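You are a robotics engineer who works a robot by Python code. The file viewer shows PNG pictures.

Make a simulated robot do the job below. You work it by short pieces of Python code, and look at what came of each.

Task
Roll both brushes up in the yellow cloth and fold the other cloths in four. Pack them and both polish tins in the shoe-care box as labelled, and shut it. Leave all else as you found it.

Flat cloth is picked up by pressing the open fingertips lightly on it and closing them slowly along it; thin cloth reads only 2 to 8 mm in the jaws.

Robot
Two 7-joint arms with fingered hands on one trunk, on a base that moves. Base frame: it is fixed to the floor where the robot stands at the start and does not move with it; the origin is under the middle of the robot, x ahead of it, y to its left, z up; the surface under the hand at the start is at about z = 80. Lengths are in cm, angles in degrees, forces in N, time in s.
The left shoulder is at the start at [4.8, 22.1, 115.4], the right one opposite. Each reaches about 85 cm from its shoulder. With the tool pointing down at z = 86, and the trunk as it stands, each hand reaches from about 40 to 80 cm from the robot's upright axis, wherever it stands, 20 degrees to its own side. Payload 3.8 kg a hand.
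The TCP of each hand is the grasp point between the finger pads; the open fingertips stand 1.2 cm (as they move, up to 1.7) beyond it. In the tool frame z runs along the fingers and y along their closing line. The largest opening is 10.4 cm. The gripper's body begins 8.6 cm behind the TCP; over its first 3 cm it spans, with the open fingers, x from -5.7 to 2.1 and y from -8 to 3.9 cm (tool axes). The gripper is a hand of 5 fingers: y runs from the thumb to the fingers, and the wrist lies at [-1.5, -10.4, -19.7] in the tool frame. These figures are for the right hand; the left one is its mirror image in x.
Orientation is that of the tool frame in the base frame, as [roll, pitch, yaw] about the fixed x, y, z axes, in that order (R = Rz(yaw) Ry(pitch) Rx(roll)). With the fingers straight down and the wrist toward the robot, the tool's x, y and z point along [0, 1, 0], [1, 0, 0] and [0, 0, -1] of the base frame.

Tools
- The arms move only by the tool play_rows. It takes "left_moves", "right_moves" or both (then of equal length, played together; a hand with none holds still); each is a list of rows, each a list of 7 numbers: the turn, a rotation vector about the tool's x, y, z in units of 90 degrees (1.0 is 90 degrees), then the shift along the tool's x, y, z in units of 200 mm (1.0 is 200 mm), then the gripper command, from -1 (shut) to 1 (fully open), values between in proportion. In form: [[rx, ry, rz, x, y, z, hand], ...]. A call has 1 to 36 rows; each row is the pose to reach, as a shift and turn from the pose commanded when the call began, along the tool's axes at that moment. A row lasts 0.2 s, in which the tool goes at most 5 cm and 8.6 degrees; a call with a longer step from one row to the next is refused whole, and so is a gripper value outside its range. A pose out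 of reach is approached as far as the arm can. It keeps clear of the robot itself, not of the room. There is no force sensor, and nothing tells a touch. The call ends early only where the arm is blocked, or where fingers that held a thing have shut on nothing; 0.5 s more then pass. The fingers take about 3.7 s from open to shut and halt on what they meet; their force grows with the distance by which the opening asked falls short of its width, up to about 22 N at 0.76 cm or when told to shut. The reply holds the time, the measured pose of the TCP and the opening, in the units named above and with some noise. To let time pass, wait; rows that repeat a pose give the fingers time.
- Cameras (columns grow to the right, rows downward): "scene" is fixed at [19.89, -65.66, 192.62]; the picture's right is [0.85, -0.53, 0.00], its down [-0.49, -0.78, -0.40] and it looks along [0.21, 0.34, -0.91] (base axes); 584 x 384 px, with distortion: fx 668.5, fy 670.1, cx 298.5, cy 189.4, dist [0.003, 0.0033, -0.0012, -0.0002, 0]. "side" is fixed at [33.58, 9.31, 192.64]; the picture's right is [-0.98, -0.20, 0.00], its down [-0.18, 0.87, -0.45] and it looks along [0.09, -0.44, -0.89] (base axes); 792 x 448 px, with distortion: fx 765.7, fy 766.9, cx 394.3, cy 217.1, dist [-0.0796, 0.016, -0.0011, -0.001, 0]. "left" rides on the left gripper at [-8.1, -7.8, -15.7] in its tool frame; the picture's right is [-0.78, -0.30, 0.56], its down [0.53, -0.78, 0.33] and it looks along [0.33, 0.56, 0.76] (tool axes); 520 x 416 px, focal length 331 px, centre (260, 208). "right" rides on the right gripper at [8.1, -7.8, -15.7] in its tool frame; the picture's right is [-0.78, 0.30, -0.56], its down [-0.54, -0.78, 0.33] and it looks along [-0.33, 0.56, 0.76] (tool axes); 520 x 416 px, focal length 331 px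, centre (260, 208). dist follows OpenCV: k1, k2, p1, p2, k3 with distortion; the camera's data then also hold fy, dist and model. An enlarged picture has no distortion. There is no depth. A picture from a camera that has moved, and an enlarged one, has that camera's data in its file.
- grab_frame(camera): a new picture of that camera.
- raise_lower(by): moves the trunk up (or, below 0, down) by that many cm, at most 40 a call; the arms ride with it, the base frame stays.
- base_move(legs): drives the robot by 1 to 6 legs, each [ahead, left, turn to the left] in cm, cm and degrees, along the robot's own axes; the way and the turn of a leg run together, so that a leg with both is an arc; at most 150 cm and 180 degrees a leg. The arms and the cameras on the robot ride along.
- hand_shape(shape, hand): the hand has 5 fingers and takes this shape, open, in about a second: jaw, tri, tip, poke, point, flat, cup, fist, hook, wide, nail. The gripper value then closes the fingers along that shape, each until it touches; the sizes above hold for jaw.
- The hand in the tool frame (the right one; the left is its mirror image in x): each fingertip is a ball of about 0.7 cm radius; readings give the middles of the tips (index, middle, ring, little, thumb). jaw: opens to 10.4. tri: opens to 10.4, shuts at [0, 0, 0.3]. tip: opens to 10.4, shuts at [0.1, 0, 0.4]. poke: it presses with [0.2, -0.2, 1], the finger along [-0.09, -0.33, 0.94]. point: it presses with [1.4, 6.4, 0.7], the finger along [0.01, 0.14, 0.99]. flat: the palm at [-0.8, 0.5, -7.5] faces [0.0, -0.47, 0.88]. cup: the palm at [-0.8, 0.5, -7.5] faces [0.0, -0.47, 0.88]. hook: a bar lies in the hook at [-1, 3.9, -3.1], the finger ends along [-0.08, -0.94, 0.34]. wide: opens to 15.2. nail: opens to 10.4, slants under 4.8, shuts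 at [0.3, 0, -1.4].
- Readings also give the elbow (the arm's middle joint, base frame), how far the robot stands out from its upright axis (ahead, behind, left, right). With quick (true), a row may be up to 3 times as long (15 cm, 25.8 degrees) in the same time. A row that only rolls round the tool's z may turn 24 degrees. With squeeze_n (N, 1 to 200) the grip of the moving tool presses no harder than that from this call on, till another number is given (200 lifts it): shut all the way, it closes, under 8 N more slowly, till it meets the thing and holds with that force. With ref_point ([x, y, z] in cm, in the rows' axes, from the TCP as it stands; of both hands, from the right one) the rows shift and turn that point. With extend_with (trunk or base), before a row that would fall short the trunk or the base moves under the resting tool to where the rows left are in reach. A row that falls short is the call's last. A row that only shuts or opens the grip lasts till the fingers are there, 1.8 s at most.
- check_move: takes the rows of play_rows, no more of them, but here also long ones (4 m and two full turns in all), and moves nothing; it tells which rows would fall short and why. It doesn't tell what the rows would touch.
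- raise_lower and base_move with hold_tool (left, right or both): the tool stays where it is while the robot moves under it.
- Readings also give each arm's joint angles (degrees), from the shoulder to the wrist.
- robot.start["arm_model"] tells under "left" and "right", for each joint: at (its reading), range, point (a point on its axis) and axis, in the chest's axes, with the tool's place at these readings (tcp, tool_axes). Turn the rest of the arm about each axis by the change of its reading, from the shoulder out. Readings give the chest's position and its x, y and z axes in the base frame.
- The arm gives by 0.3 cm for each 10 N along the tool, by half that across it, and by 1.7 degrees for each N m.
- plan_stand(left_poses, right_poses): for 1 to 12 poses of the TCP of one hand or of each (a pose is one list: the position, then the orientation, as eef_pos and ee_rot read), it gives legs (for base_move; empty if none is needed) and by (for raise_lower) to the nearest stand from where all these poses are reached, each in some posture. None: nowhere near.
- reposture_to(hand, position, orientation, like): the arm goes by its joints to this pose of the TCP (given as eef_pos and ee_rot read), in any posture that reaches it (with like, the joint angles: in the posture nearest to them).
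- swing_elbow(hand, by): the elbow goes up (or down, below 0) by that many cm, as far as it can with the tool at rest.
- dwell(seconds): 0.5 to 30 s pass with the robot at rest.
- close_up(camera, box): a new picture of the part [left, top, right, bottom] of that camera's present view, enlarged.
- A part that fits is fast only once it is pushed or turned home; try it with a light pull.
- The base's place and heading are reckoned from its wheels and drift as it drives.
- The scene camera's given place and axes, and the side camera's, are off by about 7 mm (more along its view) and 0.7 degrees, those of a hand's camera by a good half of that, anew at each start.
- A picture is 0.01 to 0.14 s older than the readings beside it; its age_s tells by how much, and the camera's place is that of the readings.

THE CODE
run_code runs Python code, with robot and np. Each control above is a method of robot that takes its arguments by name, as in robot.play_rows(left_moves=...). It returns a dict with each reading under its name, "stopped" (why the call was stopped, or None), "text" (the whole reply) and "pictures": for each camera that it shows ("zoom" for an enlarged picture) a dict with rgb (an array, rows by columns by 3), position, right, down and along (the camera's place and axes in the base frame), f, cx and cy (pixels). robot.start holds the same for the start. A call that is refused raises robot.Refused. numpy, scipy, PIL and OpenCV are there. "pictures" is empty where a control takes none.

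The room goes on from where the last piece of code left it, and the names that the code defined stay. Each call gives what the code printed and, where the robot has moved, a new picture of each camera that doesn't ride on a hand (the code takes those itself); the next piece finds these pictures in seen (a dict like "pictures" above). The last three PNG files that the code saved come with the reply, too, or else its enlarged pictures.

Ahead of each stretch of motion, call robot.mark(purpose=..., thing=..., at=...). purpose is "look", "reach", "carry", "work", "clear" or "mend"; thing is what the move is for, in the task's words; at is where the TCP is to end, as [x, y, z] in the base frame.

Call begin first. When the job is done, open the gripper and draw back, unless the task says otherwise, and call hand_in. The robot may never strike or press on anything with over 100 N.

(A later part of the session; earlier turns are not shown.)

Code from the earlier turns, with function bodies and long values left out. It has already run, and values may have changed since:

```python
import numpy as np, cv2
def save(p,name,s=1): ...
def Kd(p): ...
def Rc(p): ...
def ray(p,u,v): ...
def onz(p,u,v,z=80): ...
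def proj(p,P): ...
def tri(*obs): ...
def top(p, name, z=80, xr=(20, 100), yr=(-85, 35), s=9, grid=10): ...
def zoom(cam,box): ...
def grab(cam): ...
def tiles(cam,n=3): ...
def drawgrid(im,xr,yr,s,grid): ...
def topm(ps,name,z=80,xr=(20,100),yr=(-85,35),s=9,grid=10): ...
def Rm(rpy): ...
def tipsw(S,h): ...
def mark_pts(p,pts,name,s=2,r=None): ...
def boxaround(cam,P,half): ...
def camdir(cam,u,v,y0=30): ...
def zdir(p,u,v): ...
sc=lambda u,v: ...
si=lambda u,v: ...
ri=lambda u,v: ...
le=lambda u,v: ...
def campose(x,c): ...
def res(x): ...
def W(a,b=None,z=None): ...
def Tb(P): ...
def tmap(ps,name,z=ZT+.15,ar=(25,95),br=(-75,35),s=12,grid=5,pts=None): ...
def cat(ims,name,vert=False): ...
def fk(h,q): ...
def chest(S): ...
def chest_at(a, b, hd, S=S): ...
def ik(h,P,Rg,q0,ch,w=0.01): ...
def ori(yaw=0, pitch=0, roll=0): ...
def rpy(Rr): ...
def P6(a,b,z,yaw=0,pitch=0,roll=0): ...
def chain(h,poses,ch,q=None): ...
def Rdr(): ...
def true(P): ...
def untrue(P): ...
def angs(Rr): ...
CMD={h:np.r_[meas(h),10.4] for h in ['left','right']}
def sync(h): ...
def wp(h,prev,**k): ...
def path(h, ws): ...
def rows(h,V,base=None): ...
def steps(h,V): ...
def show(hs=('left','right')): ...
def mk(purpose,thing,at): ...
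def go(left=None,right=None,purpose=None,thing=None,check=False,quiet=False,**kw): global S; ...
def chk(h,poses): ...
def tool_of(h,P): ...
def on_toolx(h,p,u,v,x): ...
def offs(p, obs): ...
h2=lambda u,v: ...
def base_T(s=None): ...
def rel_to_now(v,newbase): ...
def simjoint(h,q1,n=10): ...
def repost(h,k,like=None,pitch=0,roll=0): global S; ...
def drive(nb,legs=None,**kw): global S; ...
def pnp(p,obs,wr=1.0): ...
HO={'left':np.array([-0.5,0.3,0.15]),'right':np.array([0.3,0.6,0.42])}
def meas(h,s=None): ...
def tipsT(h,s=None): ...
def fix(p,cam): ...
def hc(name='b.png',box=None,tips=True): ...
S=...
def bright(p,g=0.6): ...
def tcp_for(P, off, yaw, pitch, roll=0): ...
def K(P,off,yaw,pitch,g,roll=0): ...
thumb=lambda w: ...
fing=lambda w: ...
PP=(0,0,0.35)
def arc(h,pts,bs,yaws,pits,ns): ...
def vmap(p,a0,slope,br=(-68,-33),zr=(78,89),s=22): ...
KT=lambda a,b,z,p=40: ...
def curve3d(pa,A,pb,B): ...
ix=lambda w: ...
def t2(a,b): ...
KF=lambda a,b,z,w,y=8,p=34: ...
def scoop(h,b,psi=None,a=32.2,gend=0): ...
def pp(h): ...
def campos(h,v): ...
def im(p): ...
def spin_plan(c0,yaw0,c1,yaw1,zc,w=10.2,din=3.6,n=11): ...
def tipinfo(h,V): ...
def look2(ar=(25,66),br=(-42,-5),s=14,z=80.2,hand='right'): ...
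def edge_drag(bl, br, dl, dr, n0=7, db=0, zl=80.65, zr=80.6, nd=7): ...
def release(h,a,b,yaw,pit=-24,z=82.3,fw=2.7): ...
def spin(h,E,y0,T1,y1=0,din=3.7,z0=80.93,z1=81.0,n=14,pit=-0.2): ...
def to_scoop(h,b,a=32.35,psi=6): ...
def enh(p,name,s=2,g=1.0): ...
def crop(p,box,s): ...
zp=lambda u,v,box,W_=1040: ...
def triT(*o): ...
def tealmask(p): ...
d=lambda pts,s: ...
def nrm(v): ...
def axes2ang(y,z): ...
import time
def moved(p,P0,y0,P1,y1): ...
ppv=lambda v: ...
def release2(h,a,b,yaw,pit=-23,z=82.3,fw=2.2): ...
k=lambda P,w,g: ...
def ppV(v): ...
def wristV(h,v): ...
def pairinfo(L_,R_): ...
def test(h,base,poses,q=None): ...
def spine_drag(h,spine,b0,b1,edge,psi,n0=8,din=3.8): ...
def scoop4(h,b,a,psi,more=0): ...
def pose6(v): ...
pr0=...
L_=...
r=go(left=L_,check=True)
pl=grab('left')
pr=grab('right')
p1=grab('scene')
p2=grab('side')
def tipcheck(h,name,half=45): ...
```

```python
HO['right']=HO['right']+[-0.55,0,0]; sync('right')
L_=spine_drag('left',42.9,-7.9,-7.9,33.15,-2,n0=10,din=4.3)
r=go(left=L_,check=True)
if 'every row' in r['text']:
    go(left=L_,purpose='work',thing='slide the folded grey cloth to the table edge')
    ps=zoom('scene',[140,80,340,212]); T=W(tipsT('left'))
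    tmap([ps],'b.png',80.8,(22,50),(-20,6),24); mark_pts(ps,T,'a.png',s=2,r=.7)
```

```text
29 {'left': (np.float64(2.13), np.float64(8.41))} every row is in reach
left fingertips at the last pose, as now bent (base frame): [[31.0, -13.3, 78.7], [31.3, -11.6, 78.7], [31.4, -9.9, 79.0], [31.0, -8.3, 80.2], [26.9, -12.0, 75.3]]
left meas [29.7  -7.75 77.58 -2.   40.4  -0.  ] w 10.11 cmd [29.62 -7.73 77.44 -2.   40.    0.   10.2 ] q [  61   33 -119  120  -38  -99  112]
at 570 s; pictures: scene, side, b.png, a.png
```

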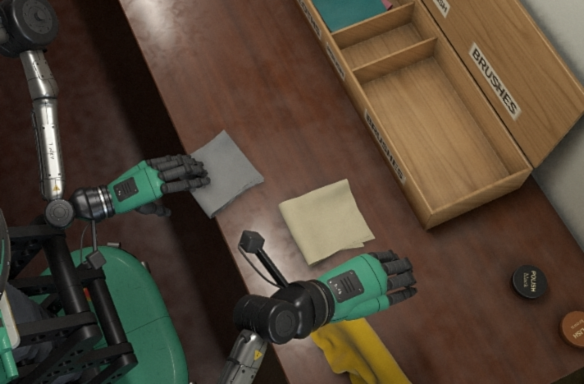

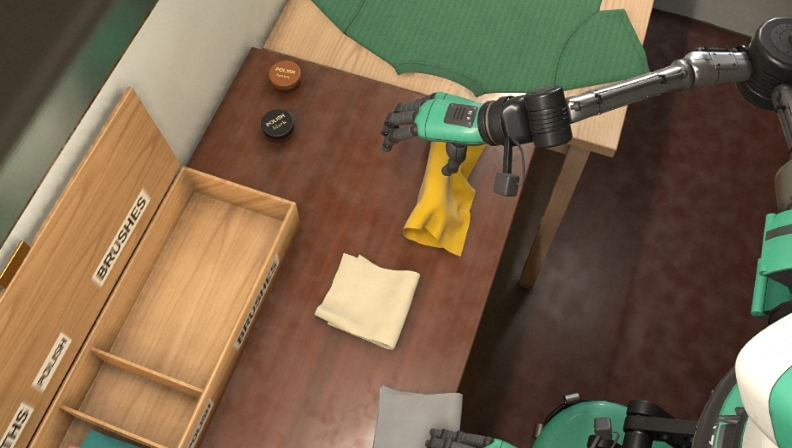

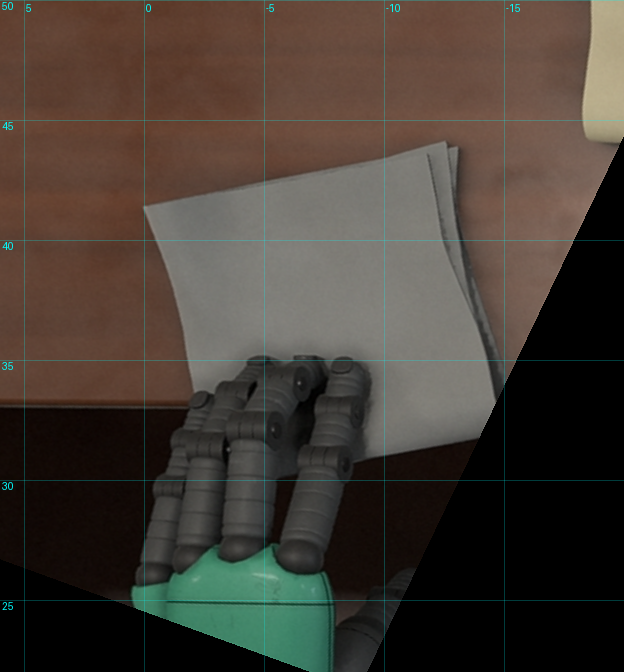

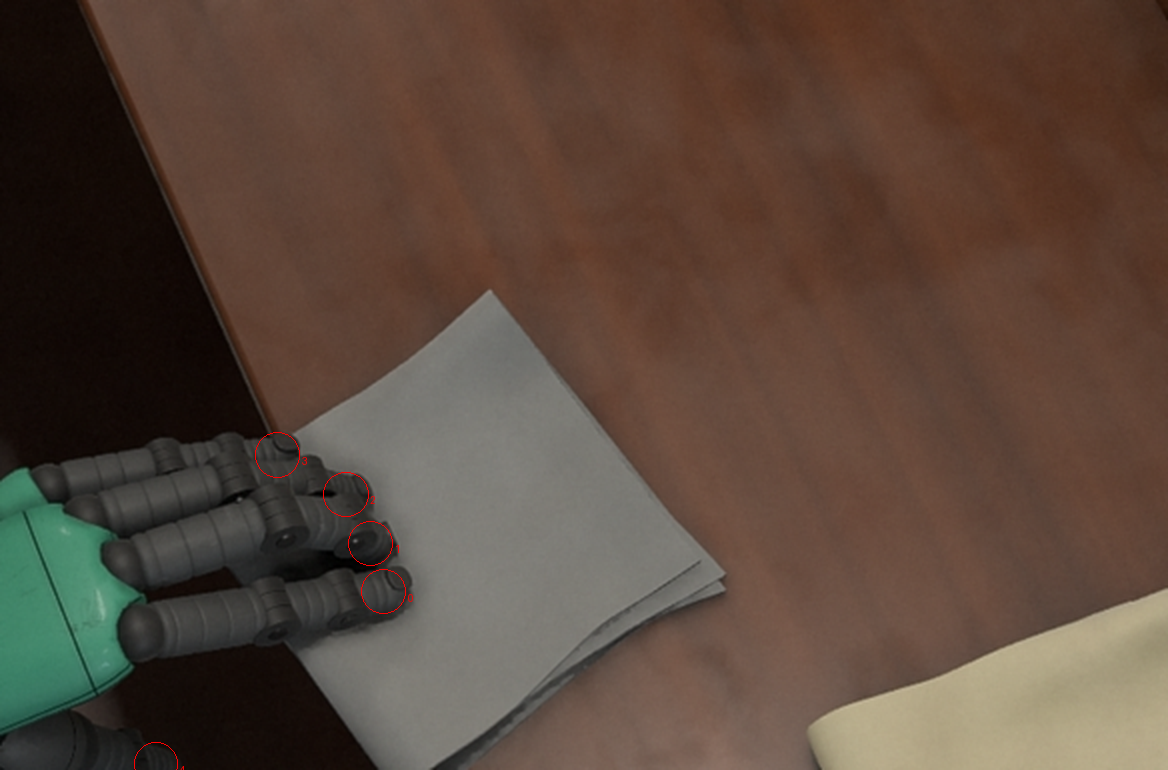

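```python
L_=scoop4('left',-8.4,32.15,3,0.0)[1:]
r=go(left=L_,check=True)
if 'every row' in r['text']:
    go(left=L_,purpose='reach',thing='folded grey cloth',squeeze_n=15)
    enh(grab('left'),'a.png',1.6); enh(zoom('scene',[140,100,340,232]),'b.png',1.6)
```

```text
27 {'left': (np.float64(1.57), np.float64(2.31))} every row is in reach
left fingertips at the last pose, as now bent (base frame): [[36.3, -14.3, 85.1], [36.5, -12.6, 85.1], [36.5, -10.9, 85.5], [35.1, -9.3, 86.7], [27.5, -13.0, 77.8]]
left meas [32.69 -8.38 81.84  3.02 40.    0.13] w 0.0 cmd [32.67 -8.37 81.83  3.   40.    0.    0.  ] q [  60   32 -109  123  -33 -101  105]
at 577 s; pictures: scene, side, a.png, b.png
```

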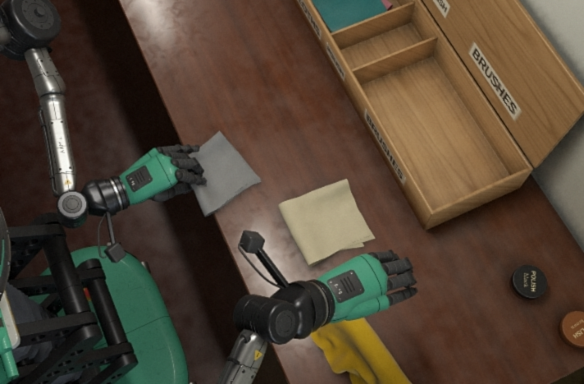

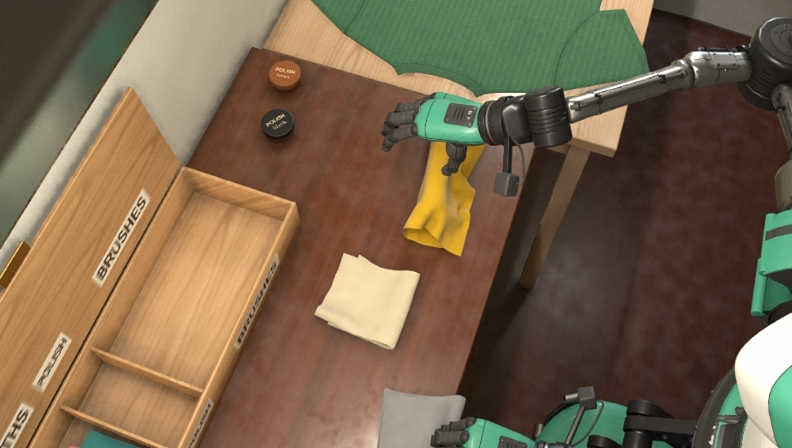

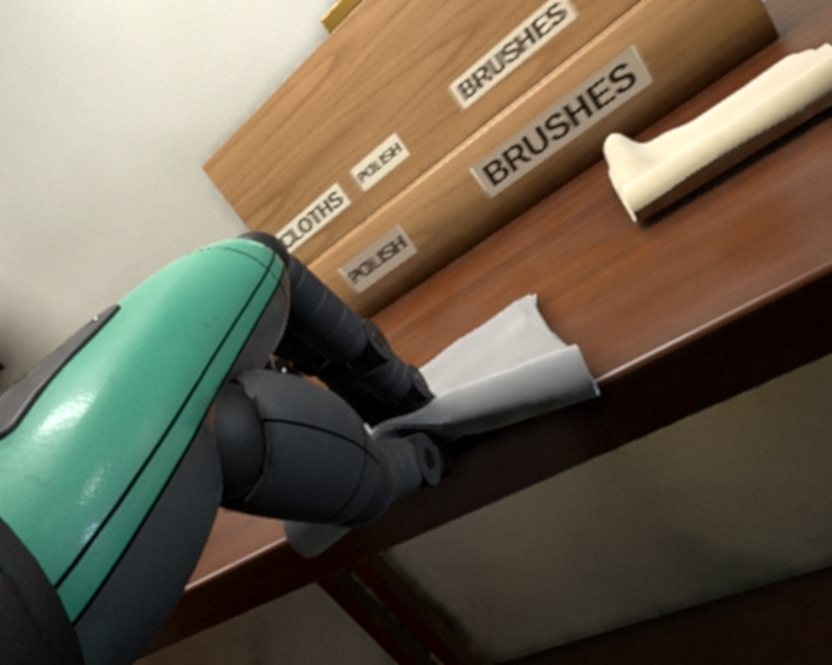

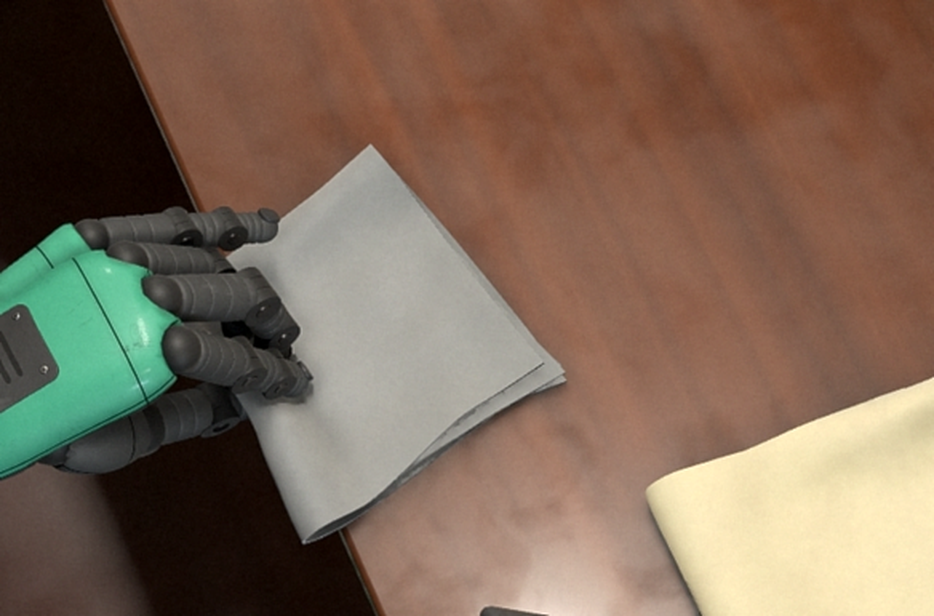

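```python
print(S['left_fingertips'])
L_=[(5,K((34.0,-8.2,86.7),PP,3,40,0)),(5,K((38.5,-6.5,93.5),PP,1,37,0)),(8,K((47,1,99),PP,-3,28,0))]
R_=spine_drag('right',44.2,-24.6,-24.6,33.0,3,n0=12,din=4.8)
R_[0]=(6,K((49,-25.2,83.4),fing(10.2),3,-3,10.2)); R_.insert(0,(7,dict(a=45,b=-31,z=91,yaw=2,pitch=6,g=10.2)))
VL=path('left',L_); VR=path('right',R_); print(len(VR),min(np.linalg.norm(campos('left',VL[min(i,len(VL)-1)])-campos('right',r)) for i,r in enumerate(VR)))
r=go(left=L_,right=R_,check=True)
if 'every row' in r['text']:
    go(left=L_,right=R_,purpose='work',thing='lift the grey cloth and slide the folded cream cloth to the table edge')
    ps=zoom('scene',[170,150,370,282]); T=W(tipsT('right'))
    tmap([ps],'b.png',80.8,(22,50),(-37,-11),24); mark_pts(ps,T,'a.png',s=2,r=.7); enh(grab('left'),'c.png',1.4)
```

```text
[[-0.34, 0.66, 0.59], [1.26, 0.52, 0.39], [2.83, 0.02, 0.0], [4.2, 4.12, -1.25], [0.04, -1.03, 0.42]]
34 12.115976154609337
34 {'left': (np.float64(1.86), np.float64(1.46)), 'right': (np.float64(2.26), np.float64(8.47))} every row is in reach
left fingertips at the last pose, as now bent (base frame): [[47.7, -6.2, 99.0], [47.8, -4.7, 99.0], [47.5, -3.0, 99.2], [50.8, -2.1, 102.1], [46.3, -5.6, 98.3]]
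right fingertips at the last pose, as now bent (base frame): [[29.4, -29.3, 79.6], [29.2, -31.1, 79.6], [28.9, -32.7, 79.9], [27.9, -34.1, 81.2], [22.0, -29.4, 73.6]]
left meas [46.82  1.   99.33 -2.49 28.1  -0.45] w 0.0 cmd [46.84  1.01 99.31 -3.   28.    0.    0.  ] q [ 83  57 -81 127  19 -70  78]
right meas [ 29.62 -24.76  77.5    2.92  40.3    0.13] w 10.17 cmd [ 29.48 -24.85  77.33   3.    40.     0.    10.2 ] q [  41   58 -102  128  -56  -80  110]
at 584 s; pictures: scene, side, b.png, a.png, c.png
```

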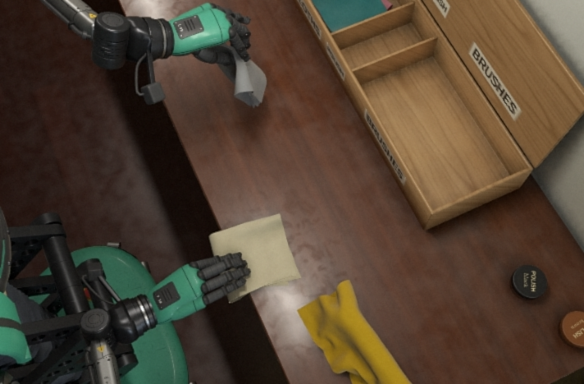

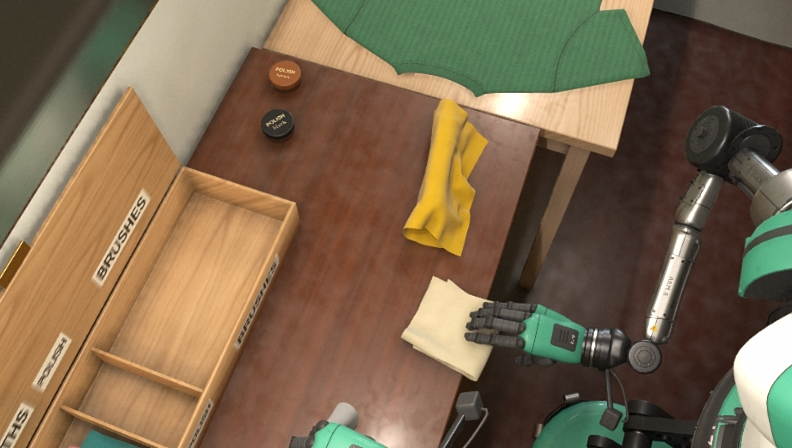

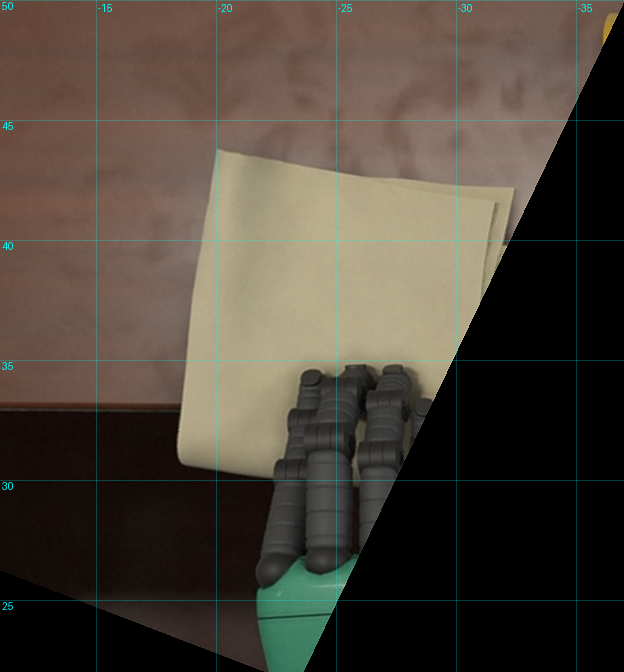

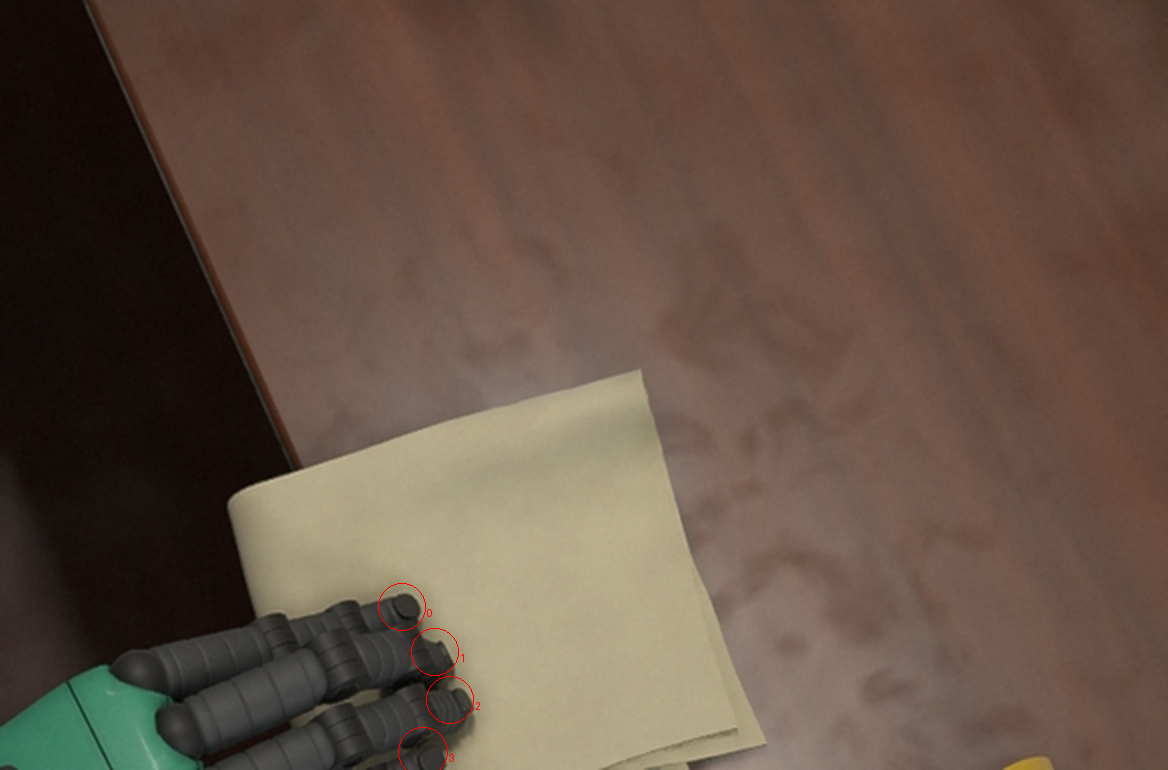

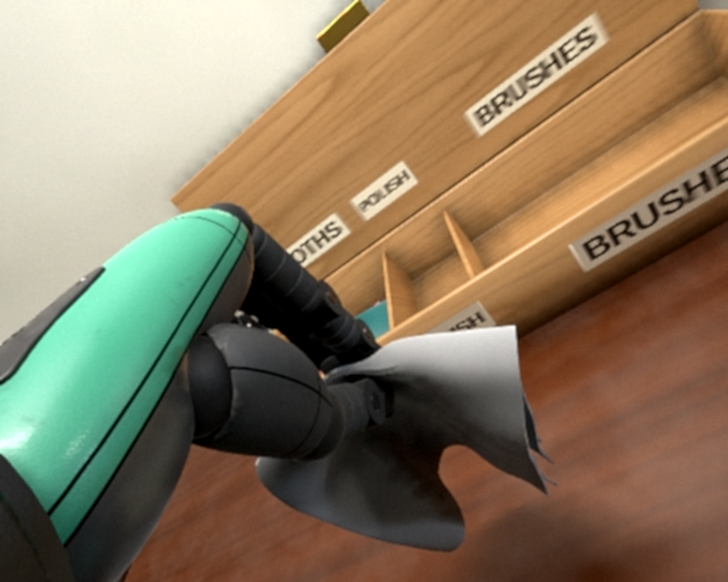

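```python
R_=scoop4('right',-24.6,32.0,-2,0.0)[1:]
r=go(right=R_,check=True)
if 'every row' in r['text']:
    go(right=R_,purpose='reach',thing='folded cream cloth',squeeze_n=15)
    enh(grab('right'),'a.png',1.6); enh(zoom('scene',[160,190,360,322]),'b.png',1.6); print(S['right_fingertips'],S['left_fingertips'])
```

```text
27 {'right': (np.float64(1.58), np.float64(2.31))} every row is in reach
right fingertips at the last pose, as now bent (base frame): [[33.1, -29.9, 84.6], [33.0, -31.6, 84.6], [32.5, -33.3, 85.0], [30.9, -34.5, 86.3], [24.2, -29.1, 77.2]]
right meas [ 32.53 -24.53  81.64  -2.08  40.     0.13] w 0.0 cmd [ 32.52 -24.62  81.63  -2.    40.     0.     0.  ] q [ 44  57 -97 132 -46 -84 104]
[[0.08, 0.52, 0.51], [-1.06, 0.44, 0.55], [-2.78, 0.0, 0.13], [-4.28, 0.1, -1.29], [-0.15, -1.0, 0.34]] [[-0.34, 0.66, 0.59], [1.26, 0.52, 0.39], [2.71, 0.01, 0.05], [4.15, 4.05, -1.24], [0.04, -1.03, 0.42]]
at 591 s; pictures: scene, side, a.png, b.png
```

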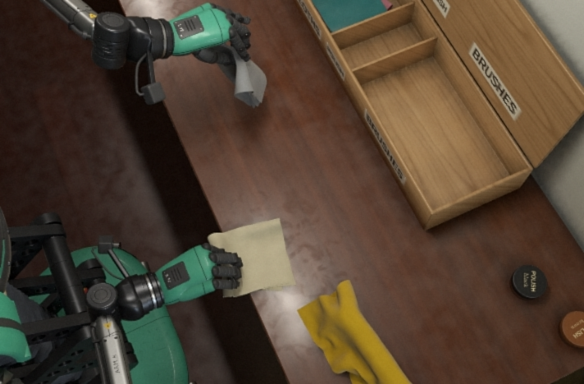

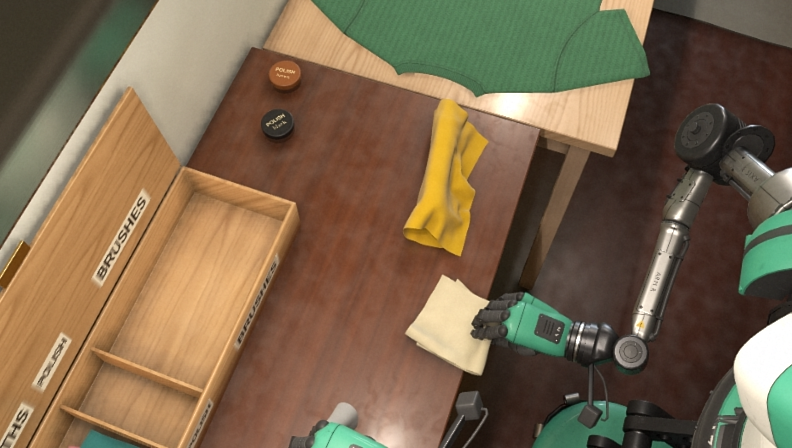

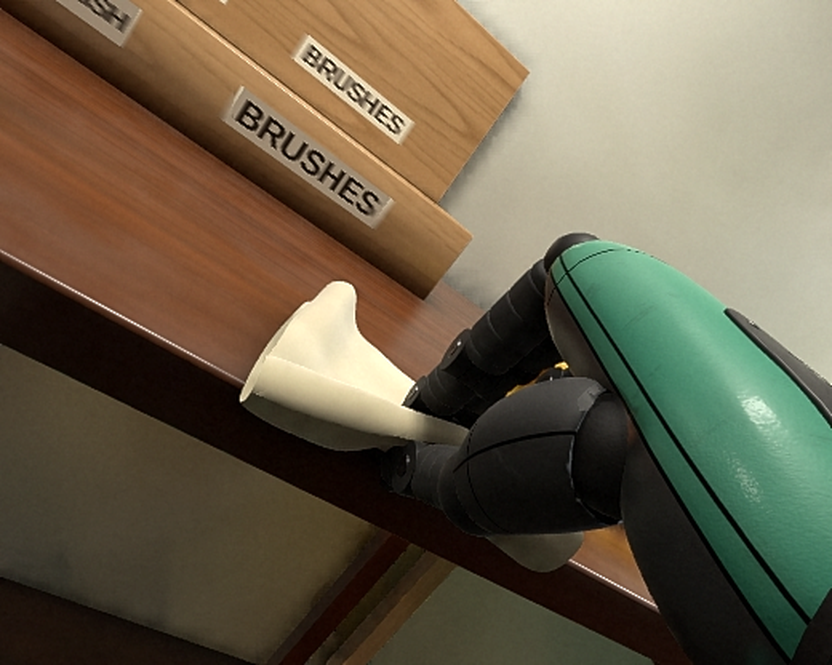

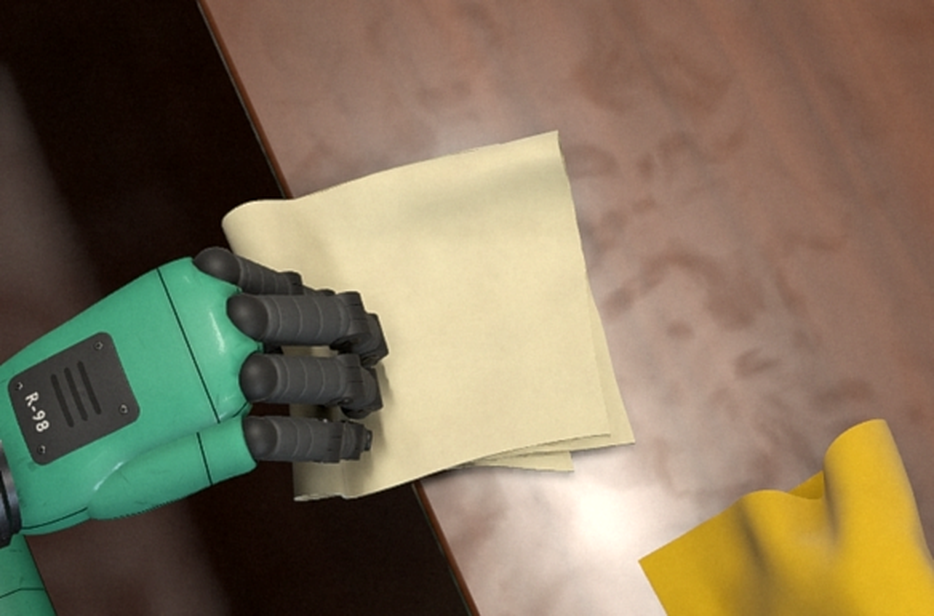

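```python
R_=[(5,K((33.9,-24.4,86.5),PP,-2,39,0)),(5,K((37,-22,93),PP,0,31,0)),(7,K((38.5,-12.3,97),PP,3,14,0))]
L_=[(13,K((47,13.5,100.5),PP,-4,28,0))]
VL=path('left',L_); VR=path('right',R_); print(min(np.linalg.norm(campos('left',VL[min(i,len(VL)-1)])-campos('right',r)) for i,r in enumerate(VR)))
r=go(left=L_,right=R_,check=True)
if 'every row' in r['text']:
    go(left=L_,right=R_,purpose='carry',thing='folded cream and grey cloths')
    robot.mark(purpose='carry',thing='folded cream and grey cloths',at=[float(x) for x in W(59.5,15.3,97)])
    drive((12.7,15.3,0))
    time.sleep(0.5)
    pr1=grab('right'); cat([tmap([p],None,87.8,(58,92),(-5,30),18) for p in (pr0,pr1)],'b.png'); hc('a.png',tips=False)
```

```text
12.473840189716752
17 {'left': (np.float64(1.21), np.float64(0.1)), 'right': (np.float64(1.84), np.float64(2.9))} every row is in reach
left fingertips at the last pose, as now bent (base frame): [[49.3, 6.2, 100.5], [49.4, 7.7, 100.5], [49.1, 9.3, 100.7], [52.4, 10.2, 103.6], [47.9, 6.9, 99.8]]
right fingertips at the last pose, as now bent (base frame): [[36.6, -18.3, 96.6], [36.3, -19.4, 96.5], [35.7, -21.1, 96.8], [35.4, -22.6, 98.1], [35.0, -18.4, 96.3]]
left meas [ 46.89  13.55 100.74  -3.79  27.9   -0.23] w 0.0 cmd [ 46.84  13.51 100.81  -4.    28.     0.     0.  ] q [ 83  79 -78 127  30 -48  67]
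right meas [ 38.48 -12.2   97.26   2.95  14.    -0.21] w 0.0 cmd [ 38.42 -12.3   97.34   3.    14.     0.     0.  ] q [ 71  31 -70 128  22 -99  74]
legs [[20.764223530245186, 27.70164086440177, 0.2999999999999998]]
None [14.19, 13.1, -7.5] [12.44 14.78 -0.3 ] [15.03, 12.87, 115.87] 597.3
left meas [ 67.59  40.89 100.71  -3.9   27.9    0.  ] w 0.0 cmd [ 67.59  40.89 100.71  -3.9   27.9    0.     0.  ] q [ 83  79 -78 127  30 -49  67]
right meas [59.24 15.1  97.26  3.03 14.1  -0.1 ] w 0.0 cmd [59.24 15.1  97.26  3.03 14.1  -0.1   0.  ] q [ 71  31 -70 128  22 -99  74]
at 598 s; pictures: scene, side, b.png, a.png
```

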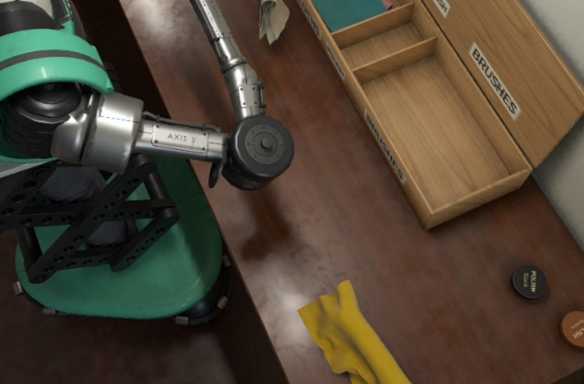

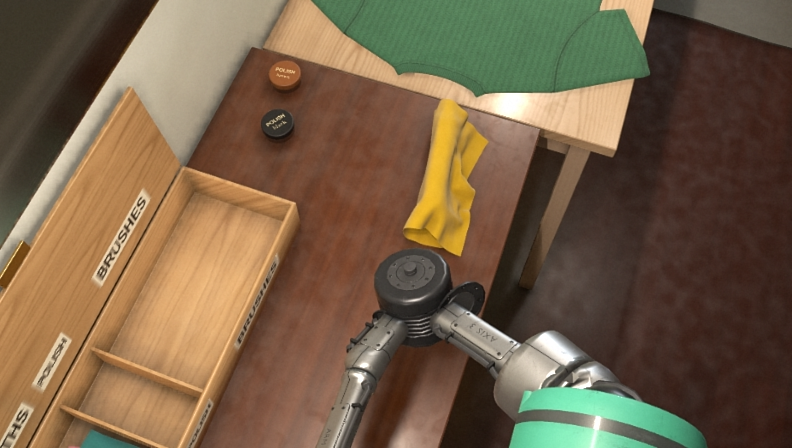

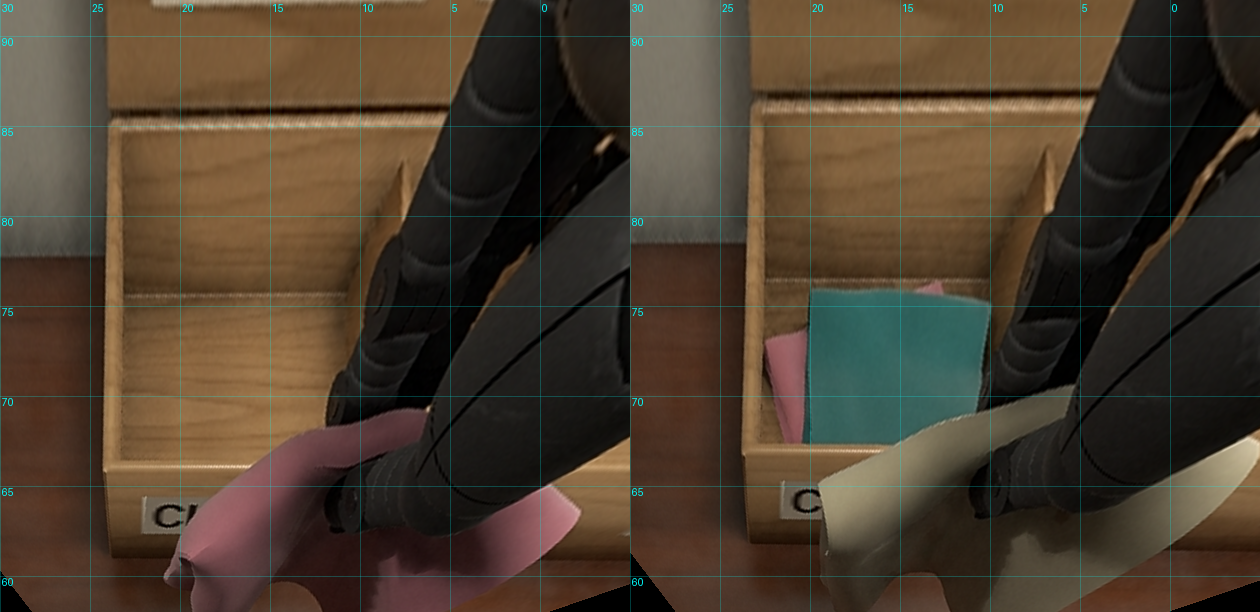

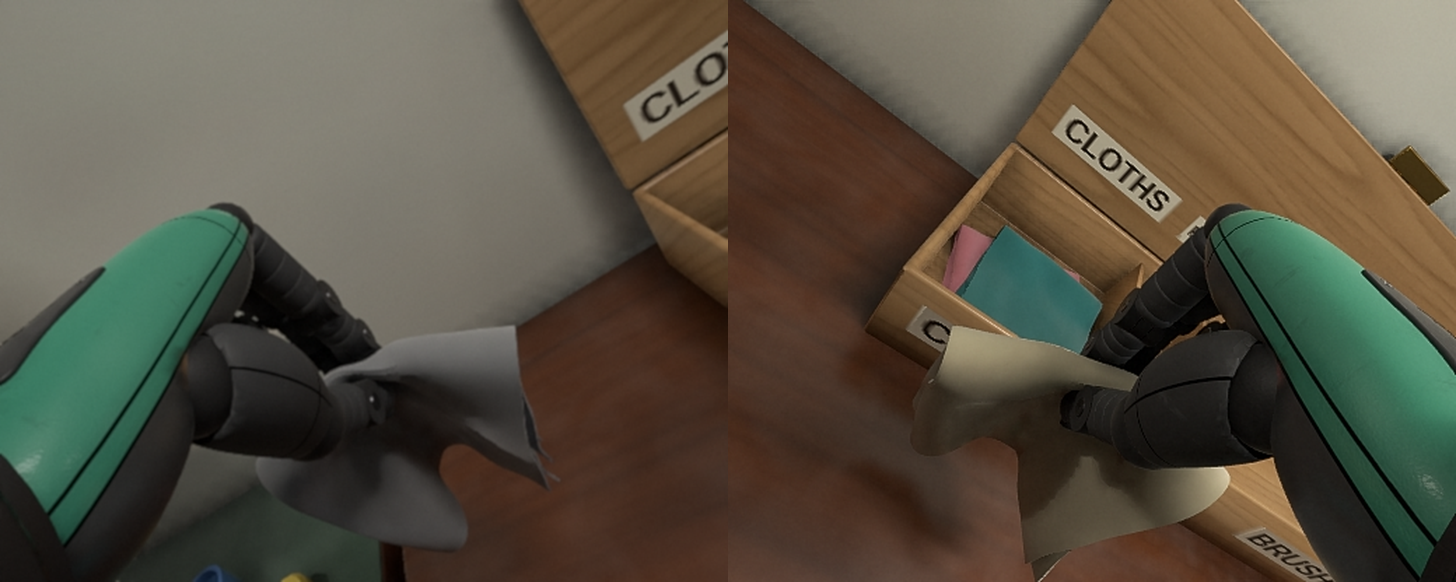

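```python
HO['right']=HO['right']+[-0.95,0.65,0]; HO['left']=np.array([-1.0,2.0,HO['left'][2]]); print(HO)
for h in CMD: sync(h)
R_=[(5,K((63.2,15.6,93.0),PP,3,8,0)),(4,K((67.5,15.6,90.3),PP,3,1,0)),(5,K((72,15.6,88.2),PP,3,-7,0))]
r=go(right=R_,check=True)
if 'every row' in r['text']:
    go(right=R_,purpose='carry',thing='folded cream cloth into CLOTHS')
    pr=grab('right'); enh(pr,'a.png',1.8); tmap([pr],'b.png',87.8,(56,88),(0,30),18); enh(zoom('scene',[260,0,420,105]),'c.png',1.6)
```

```text
{'left': array([-1.  ,  2.  ,  0.15]), 'right': array([-0.4 ,  2.05,  0.42])}
14 {'right': (np.float64(1.5), np.float64(1.92))} every row is in reach
right fingertips at the last pose, as now bent (base frame): [[74.1, 4.4, 87.6], [73.8, 3.2, 87.6], [73.2, 1.5, 88.1], [73.4, 0.0, 89.3], [72.5, 4.2, 87.9]]
right meas [71.95 15.56 88.6   3.11 -6.7   0.1 ] w 0.0 cmd [72.04 15.6  88.55  3.   -7.    0.    0.  ] q [ 73  17 -67  80  40 -81  52]
at 602 s; pictures: scene, side, a.png, b.png, c.png
```

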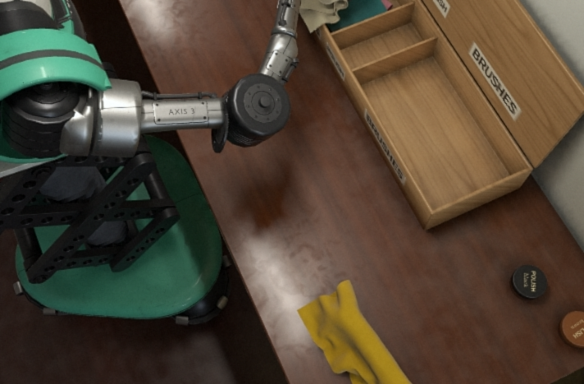

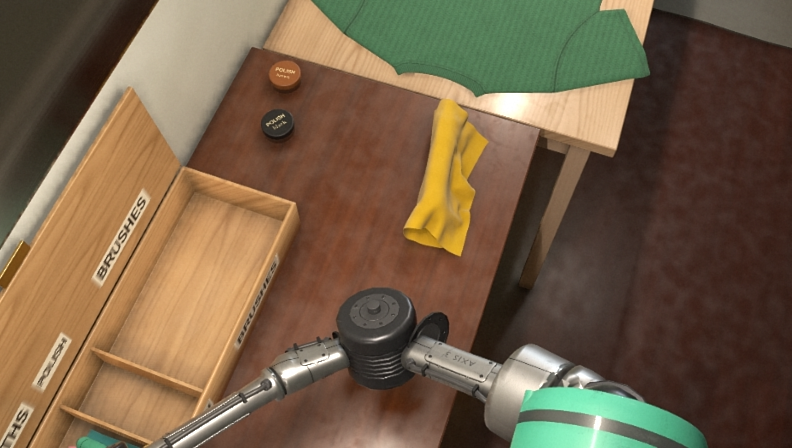

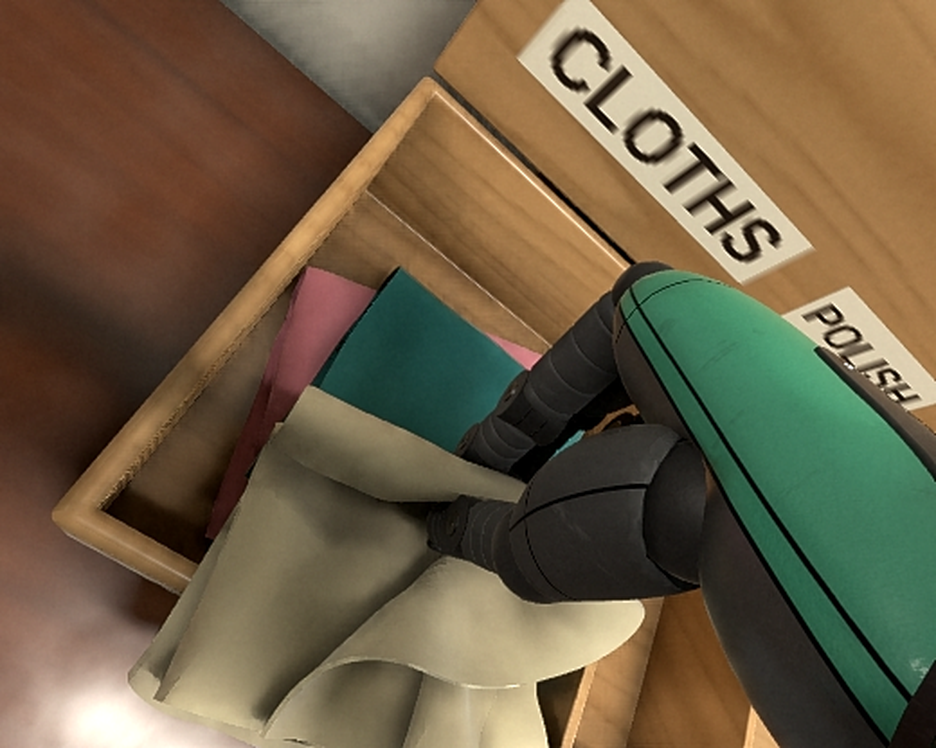

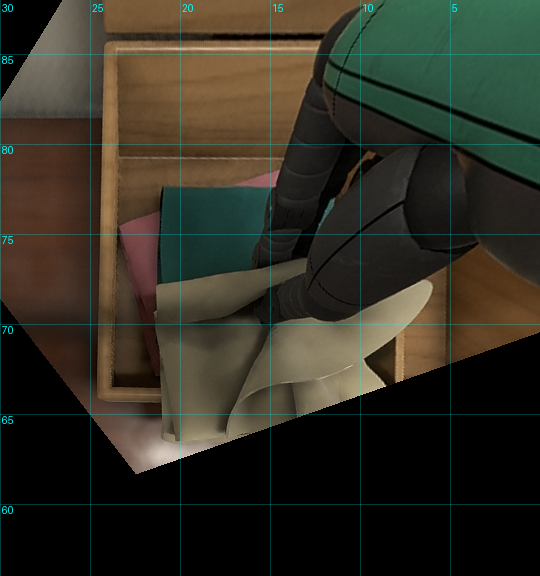

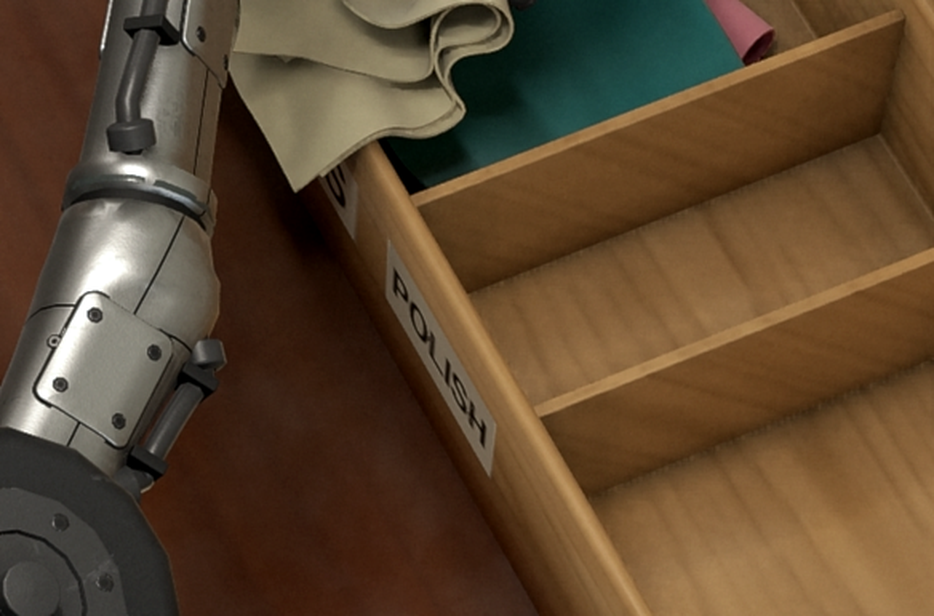

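```python
zr=zoom('right',[60,200,370,416]); enh(zr,'a.png',2); z2=zoom('scene',[280,0,380,66]); enh(z2,'b.png',2); enh(zoom('side',[40,380,200,448]),'c.png',1.2)
```

```text
at 602 s; pictures: a.png, b.png, c.png
```

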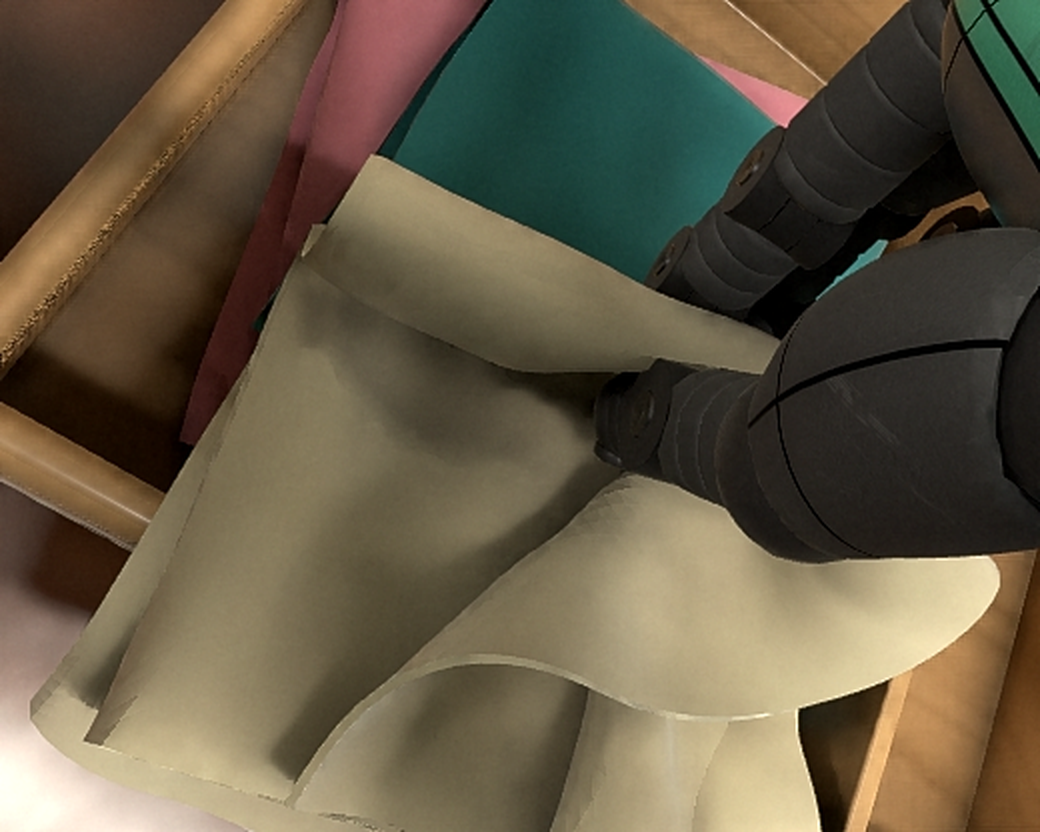

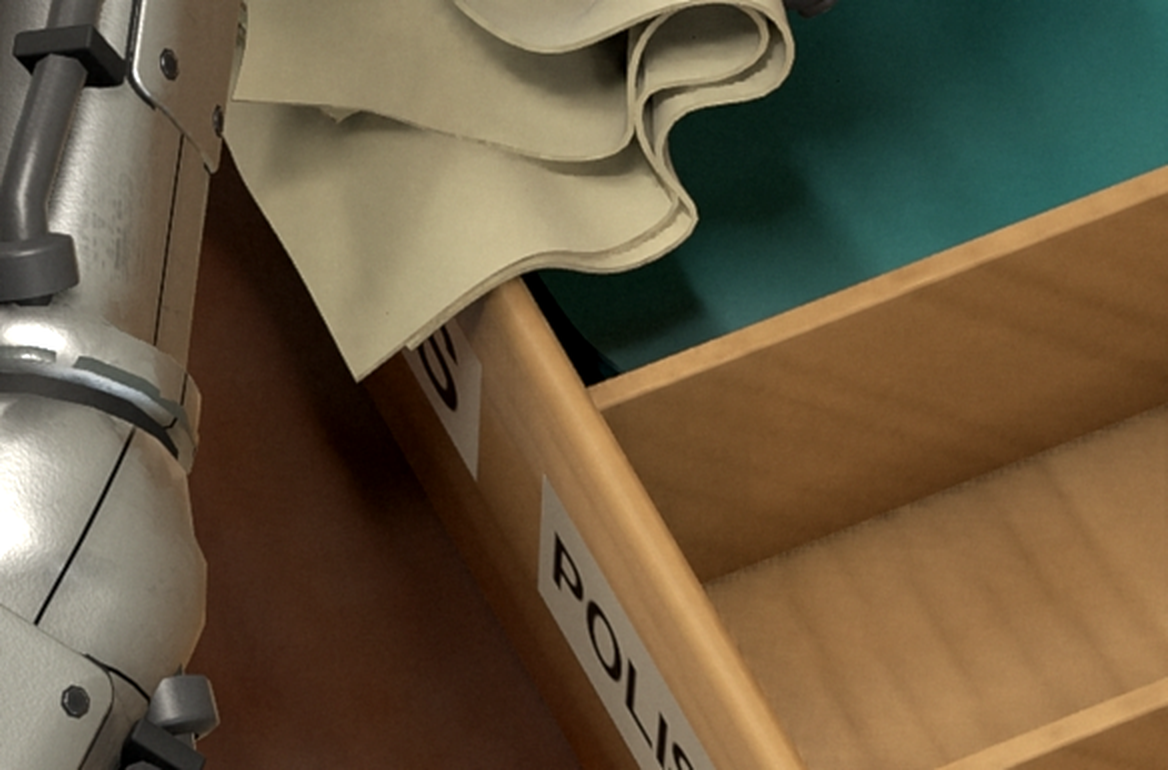

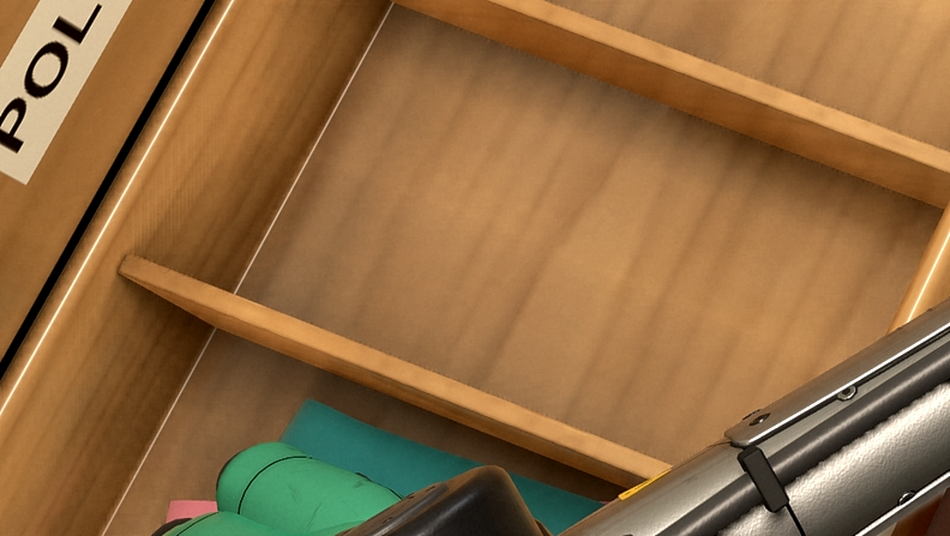

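```python
R_=[(5,K((74.9,16.0,86.4),PP,8,-12,0)),(6,K((77.4,16.2,84.6),PP,12,-13,0))]
r=go(right=R_,check=True)
if 'every row' in r['text']:
    go(right=R_,purpose='carry',thing='folded cream cloth into CLOTHS')
    pr=grab('right'); enh(pr,'a.png',1.8); tmap([pr],'b.png',83,(62,88),(0,30),18); enh(zoom('scene',[300,0,420,79]),'c.png',1.6)
```

```text
11 {'right': (np.float64(0.82), np.float64(1.78))} every row is in reach
right fingertips at the last pose, as now bent (base frame): [[79.3, 4.4, 83.9], [79.3, 3.1, 84.0], [79.1, 1.4, 84.5], [79.7, -0.1, 85.7], [77.9, 3.9, 84.4]]
right meas [ 77.39  16.18  84.96  12.12 -12.9    0.1 ] w 0.0 cmd [ 77.48  16.22  84.94  12.   -13.     0.     0.  ] q [ 77   4 -65  47  48 -71  28]
at 604 s; pictures: scene, side, a.png, b.png, c.png
```

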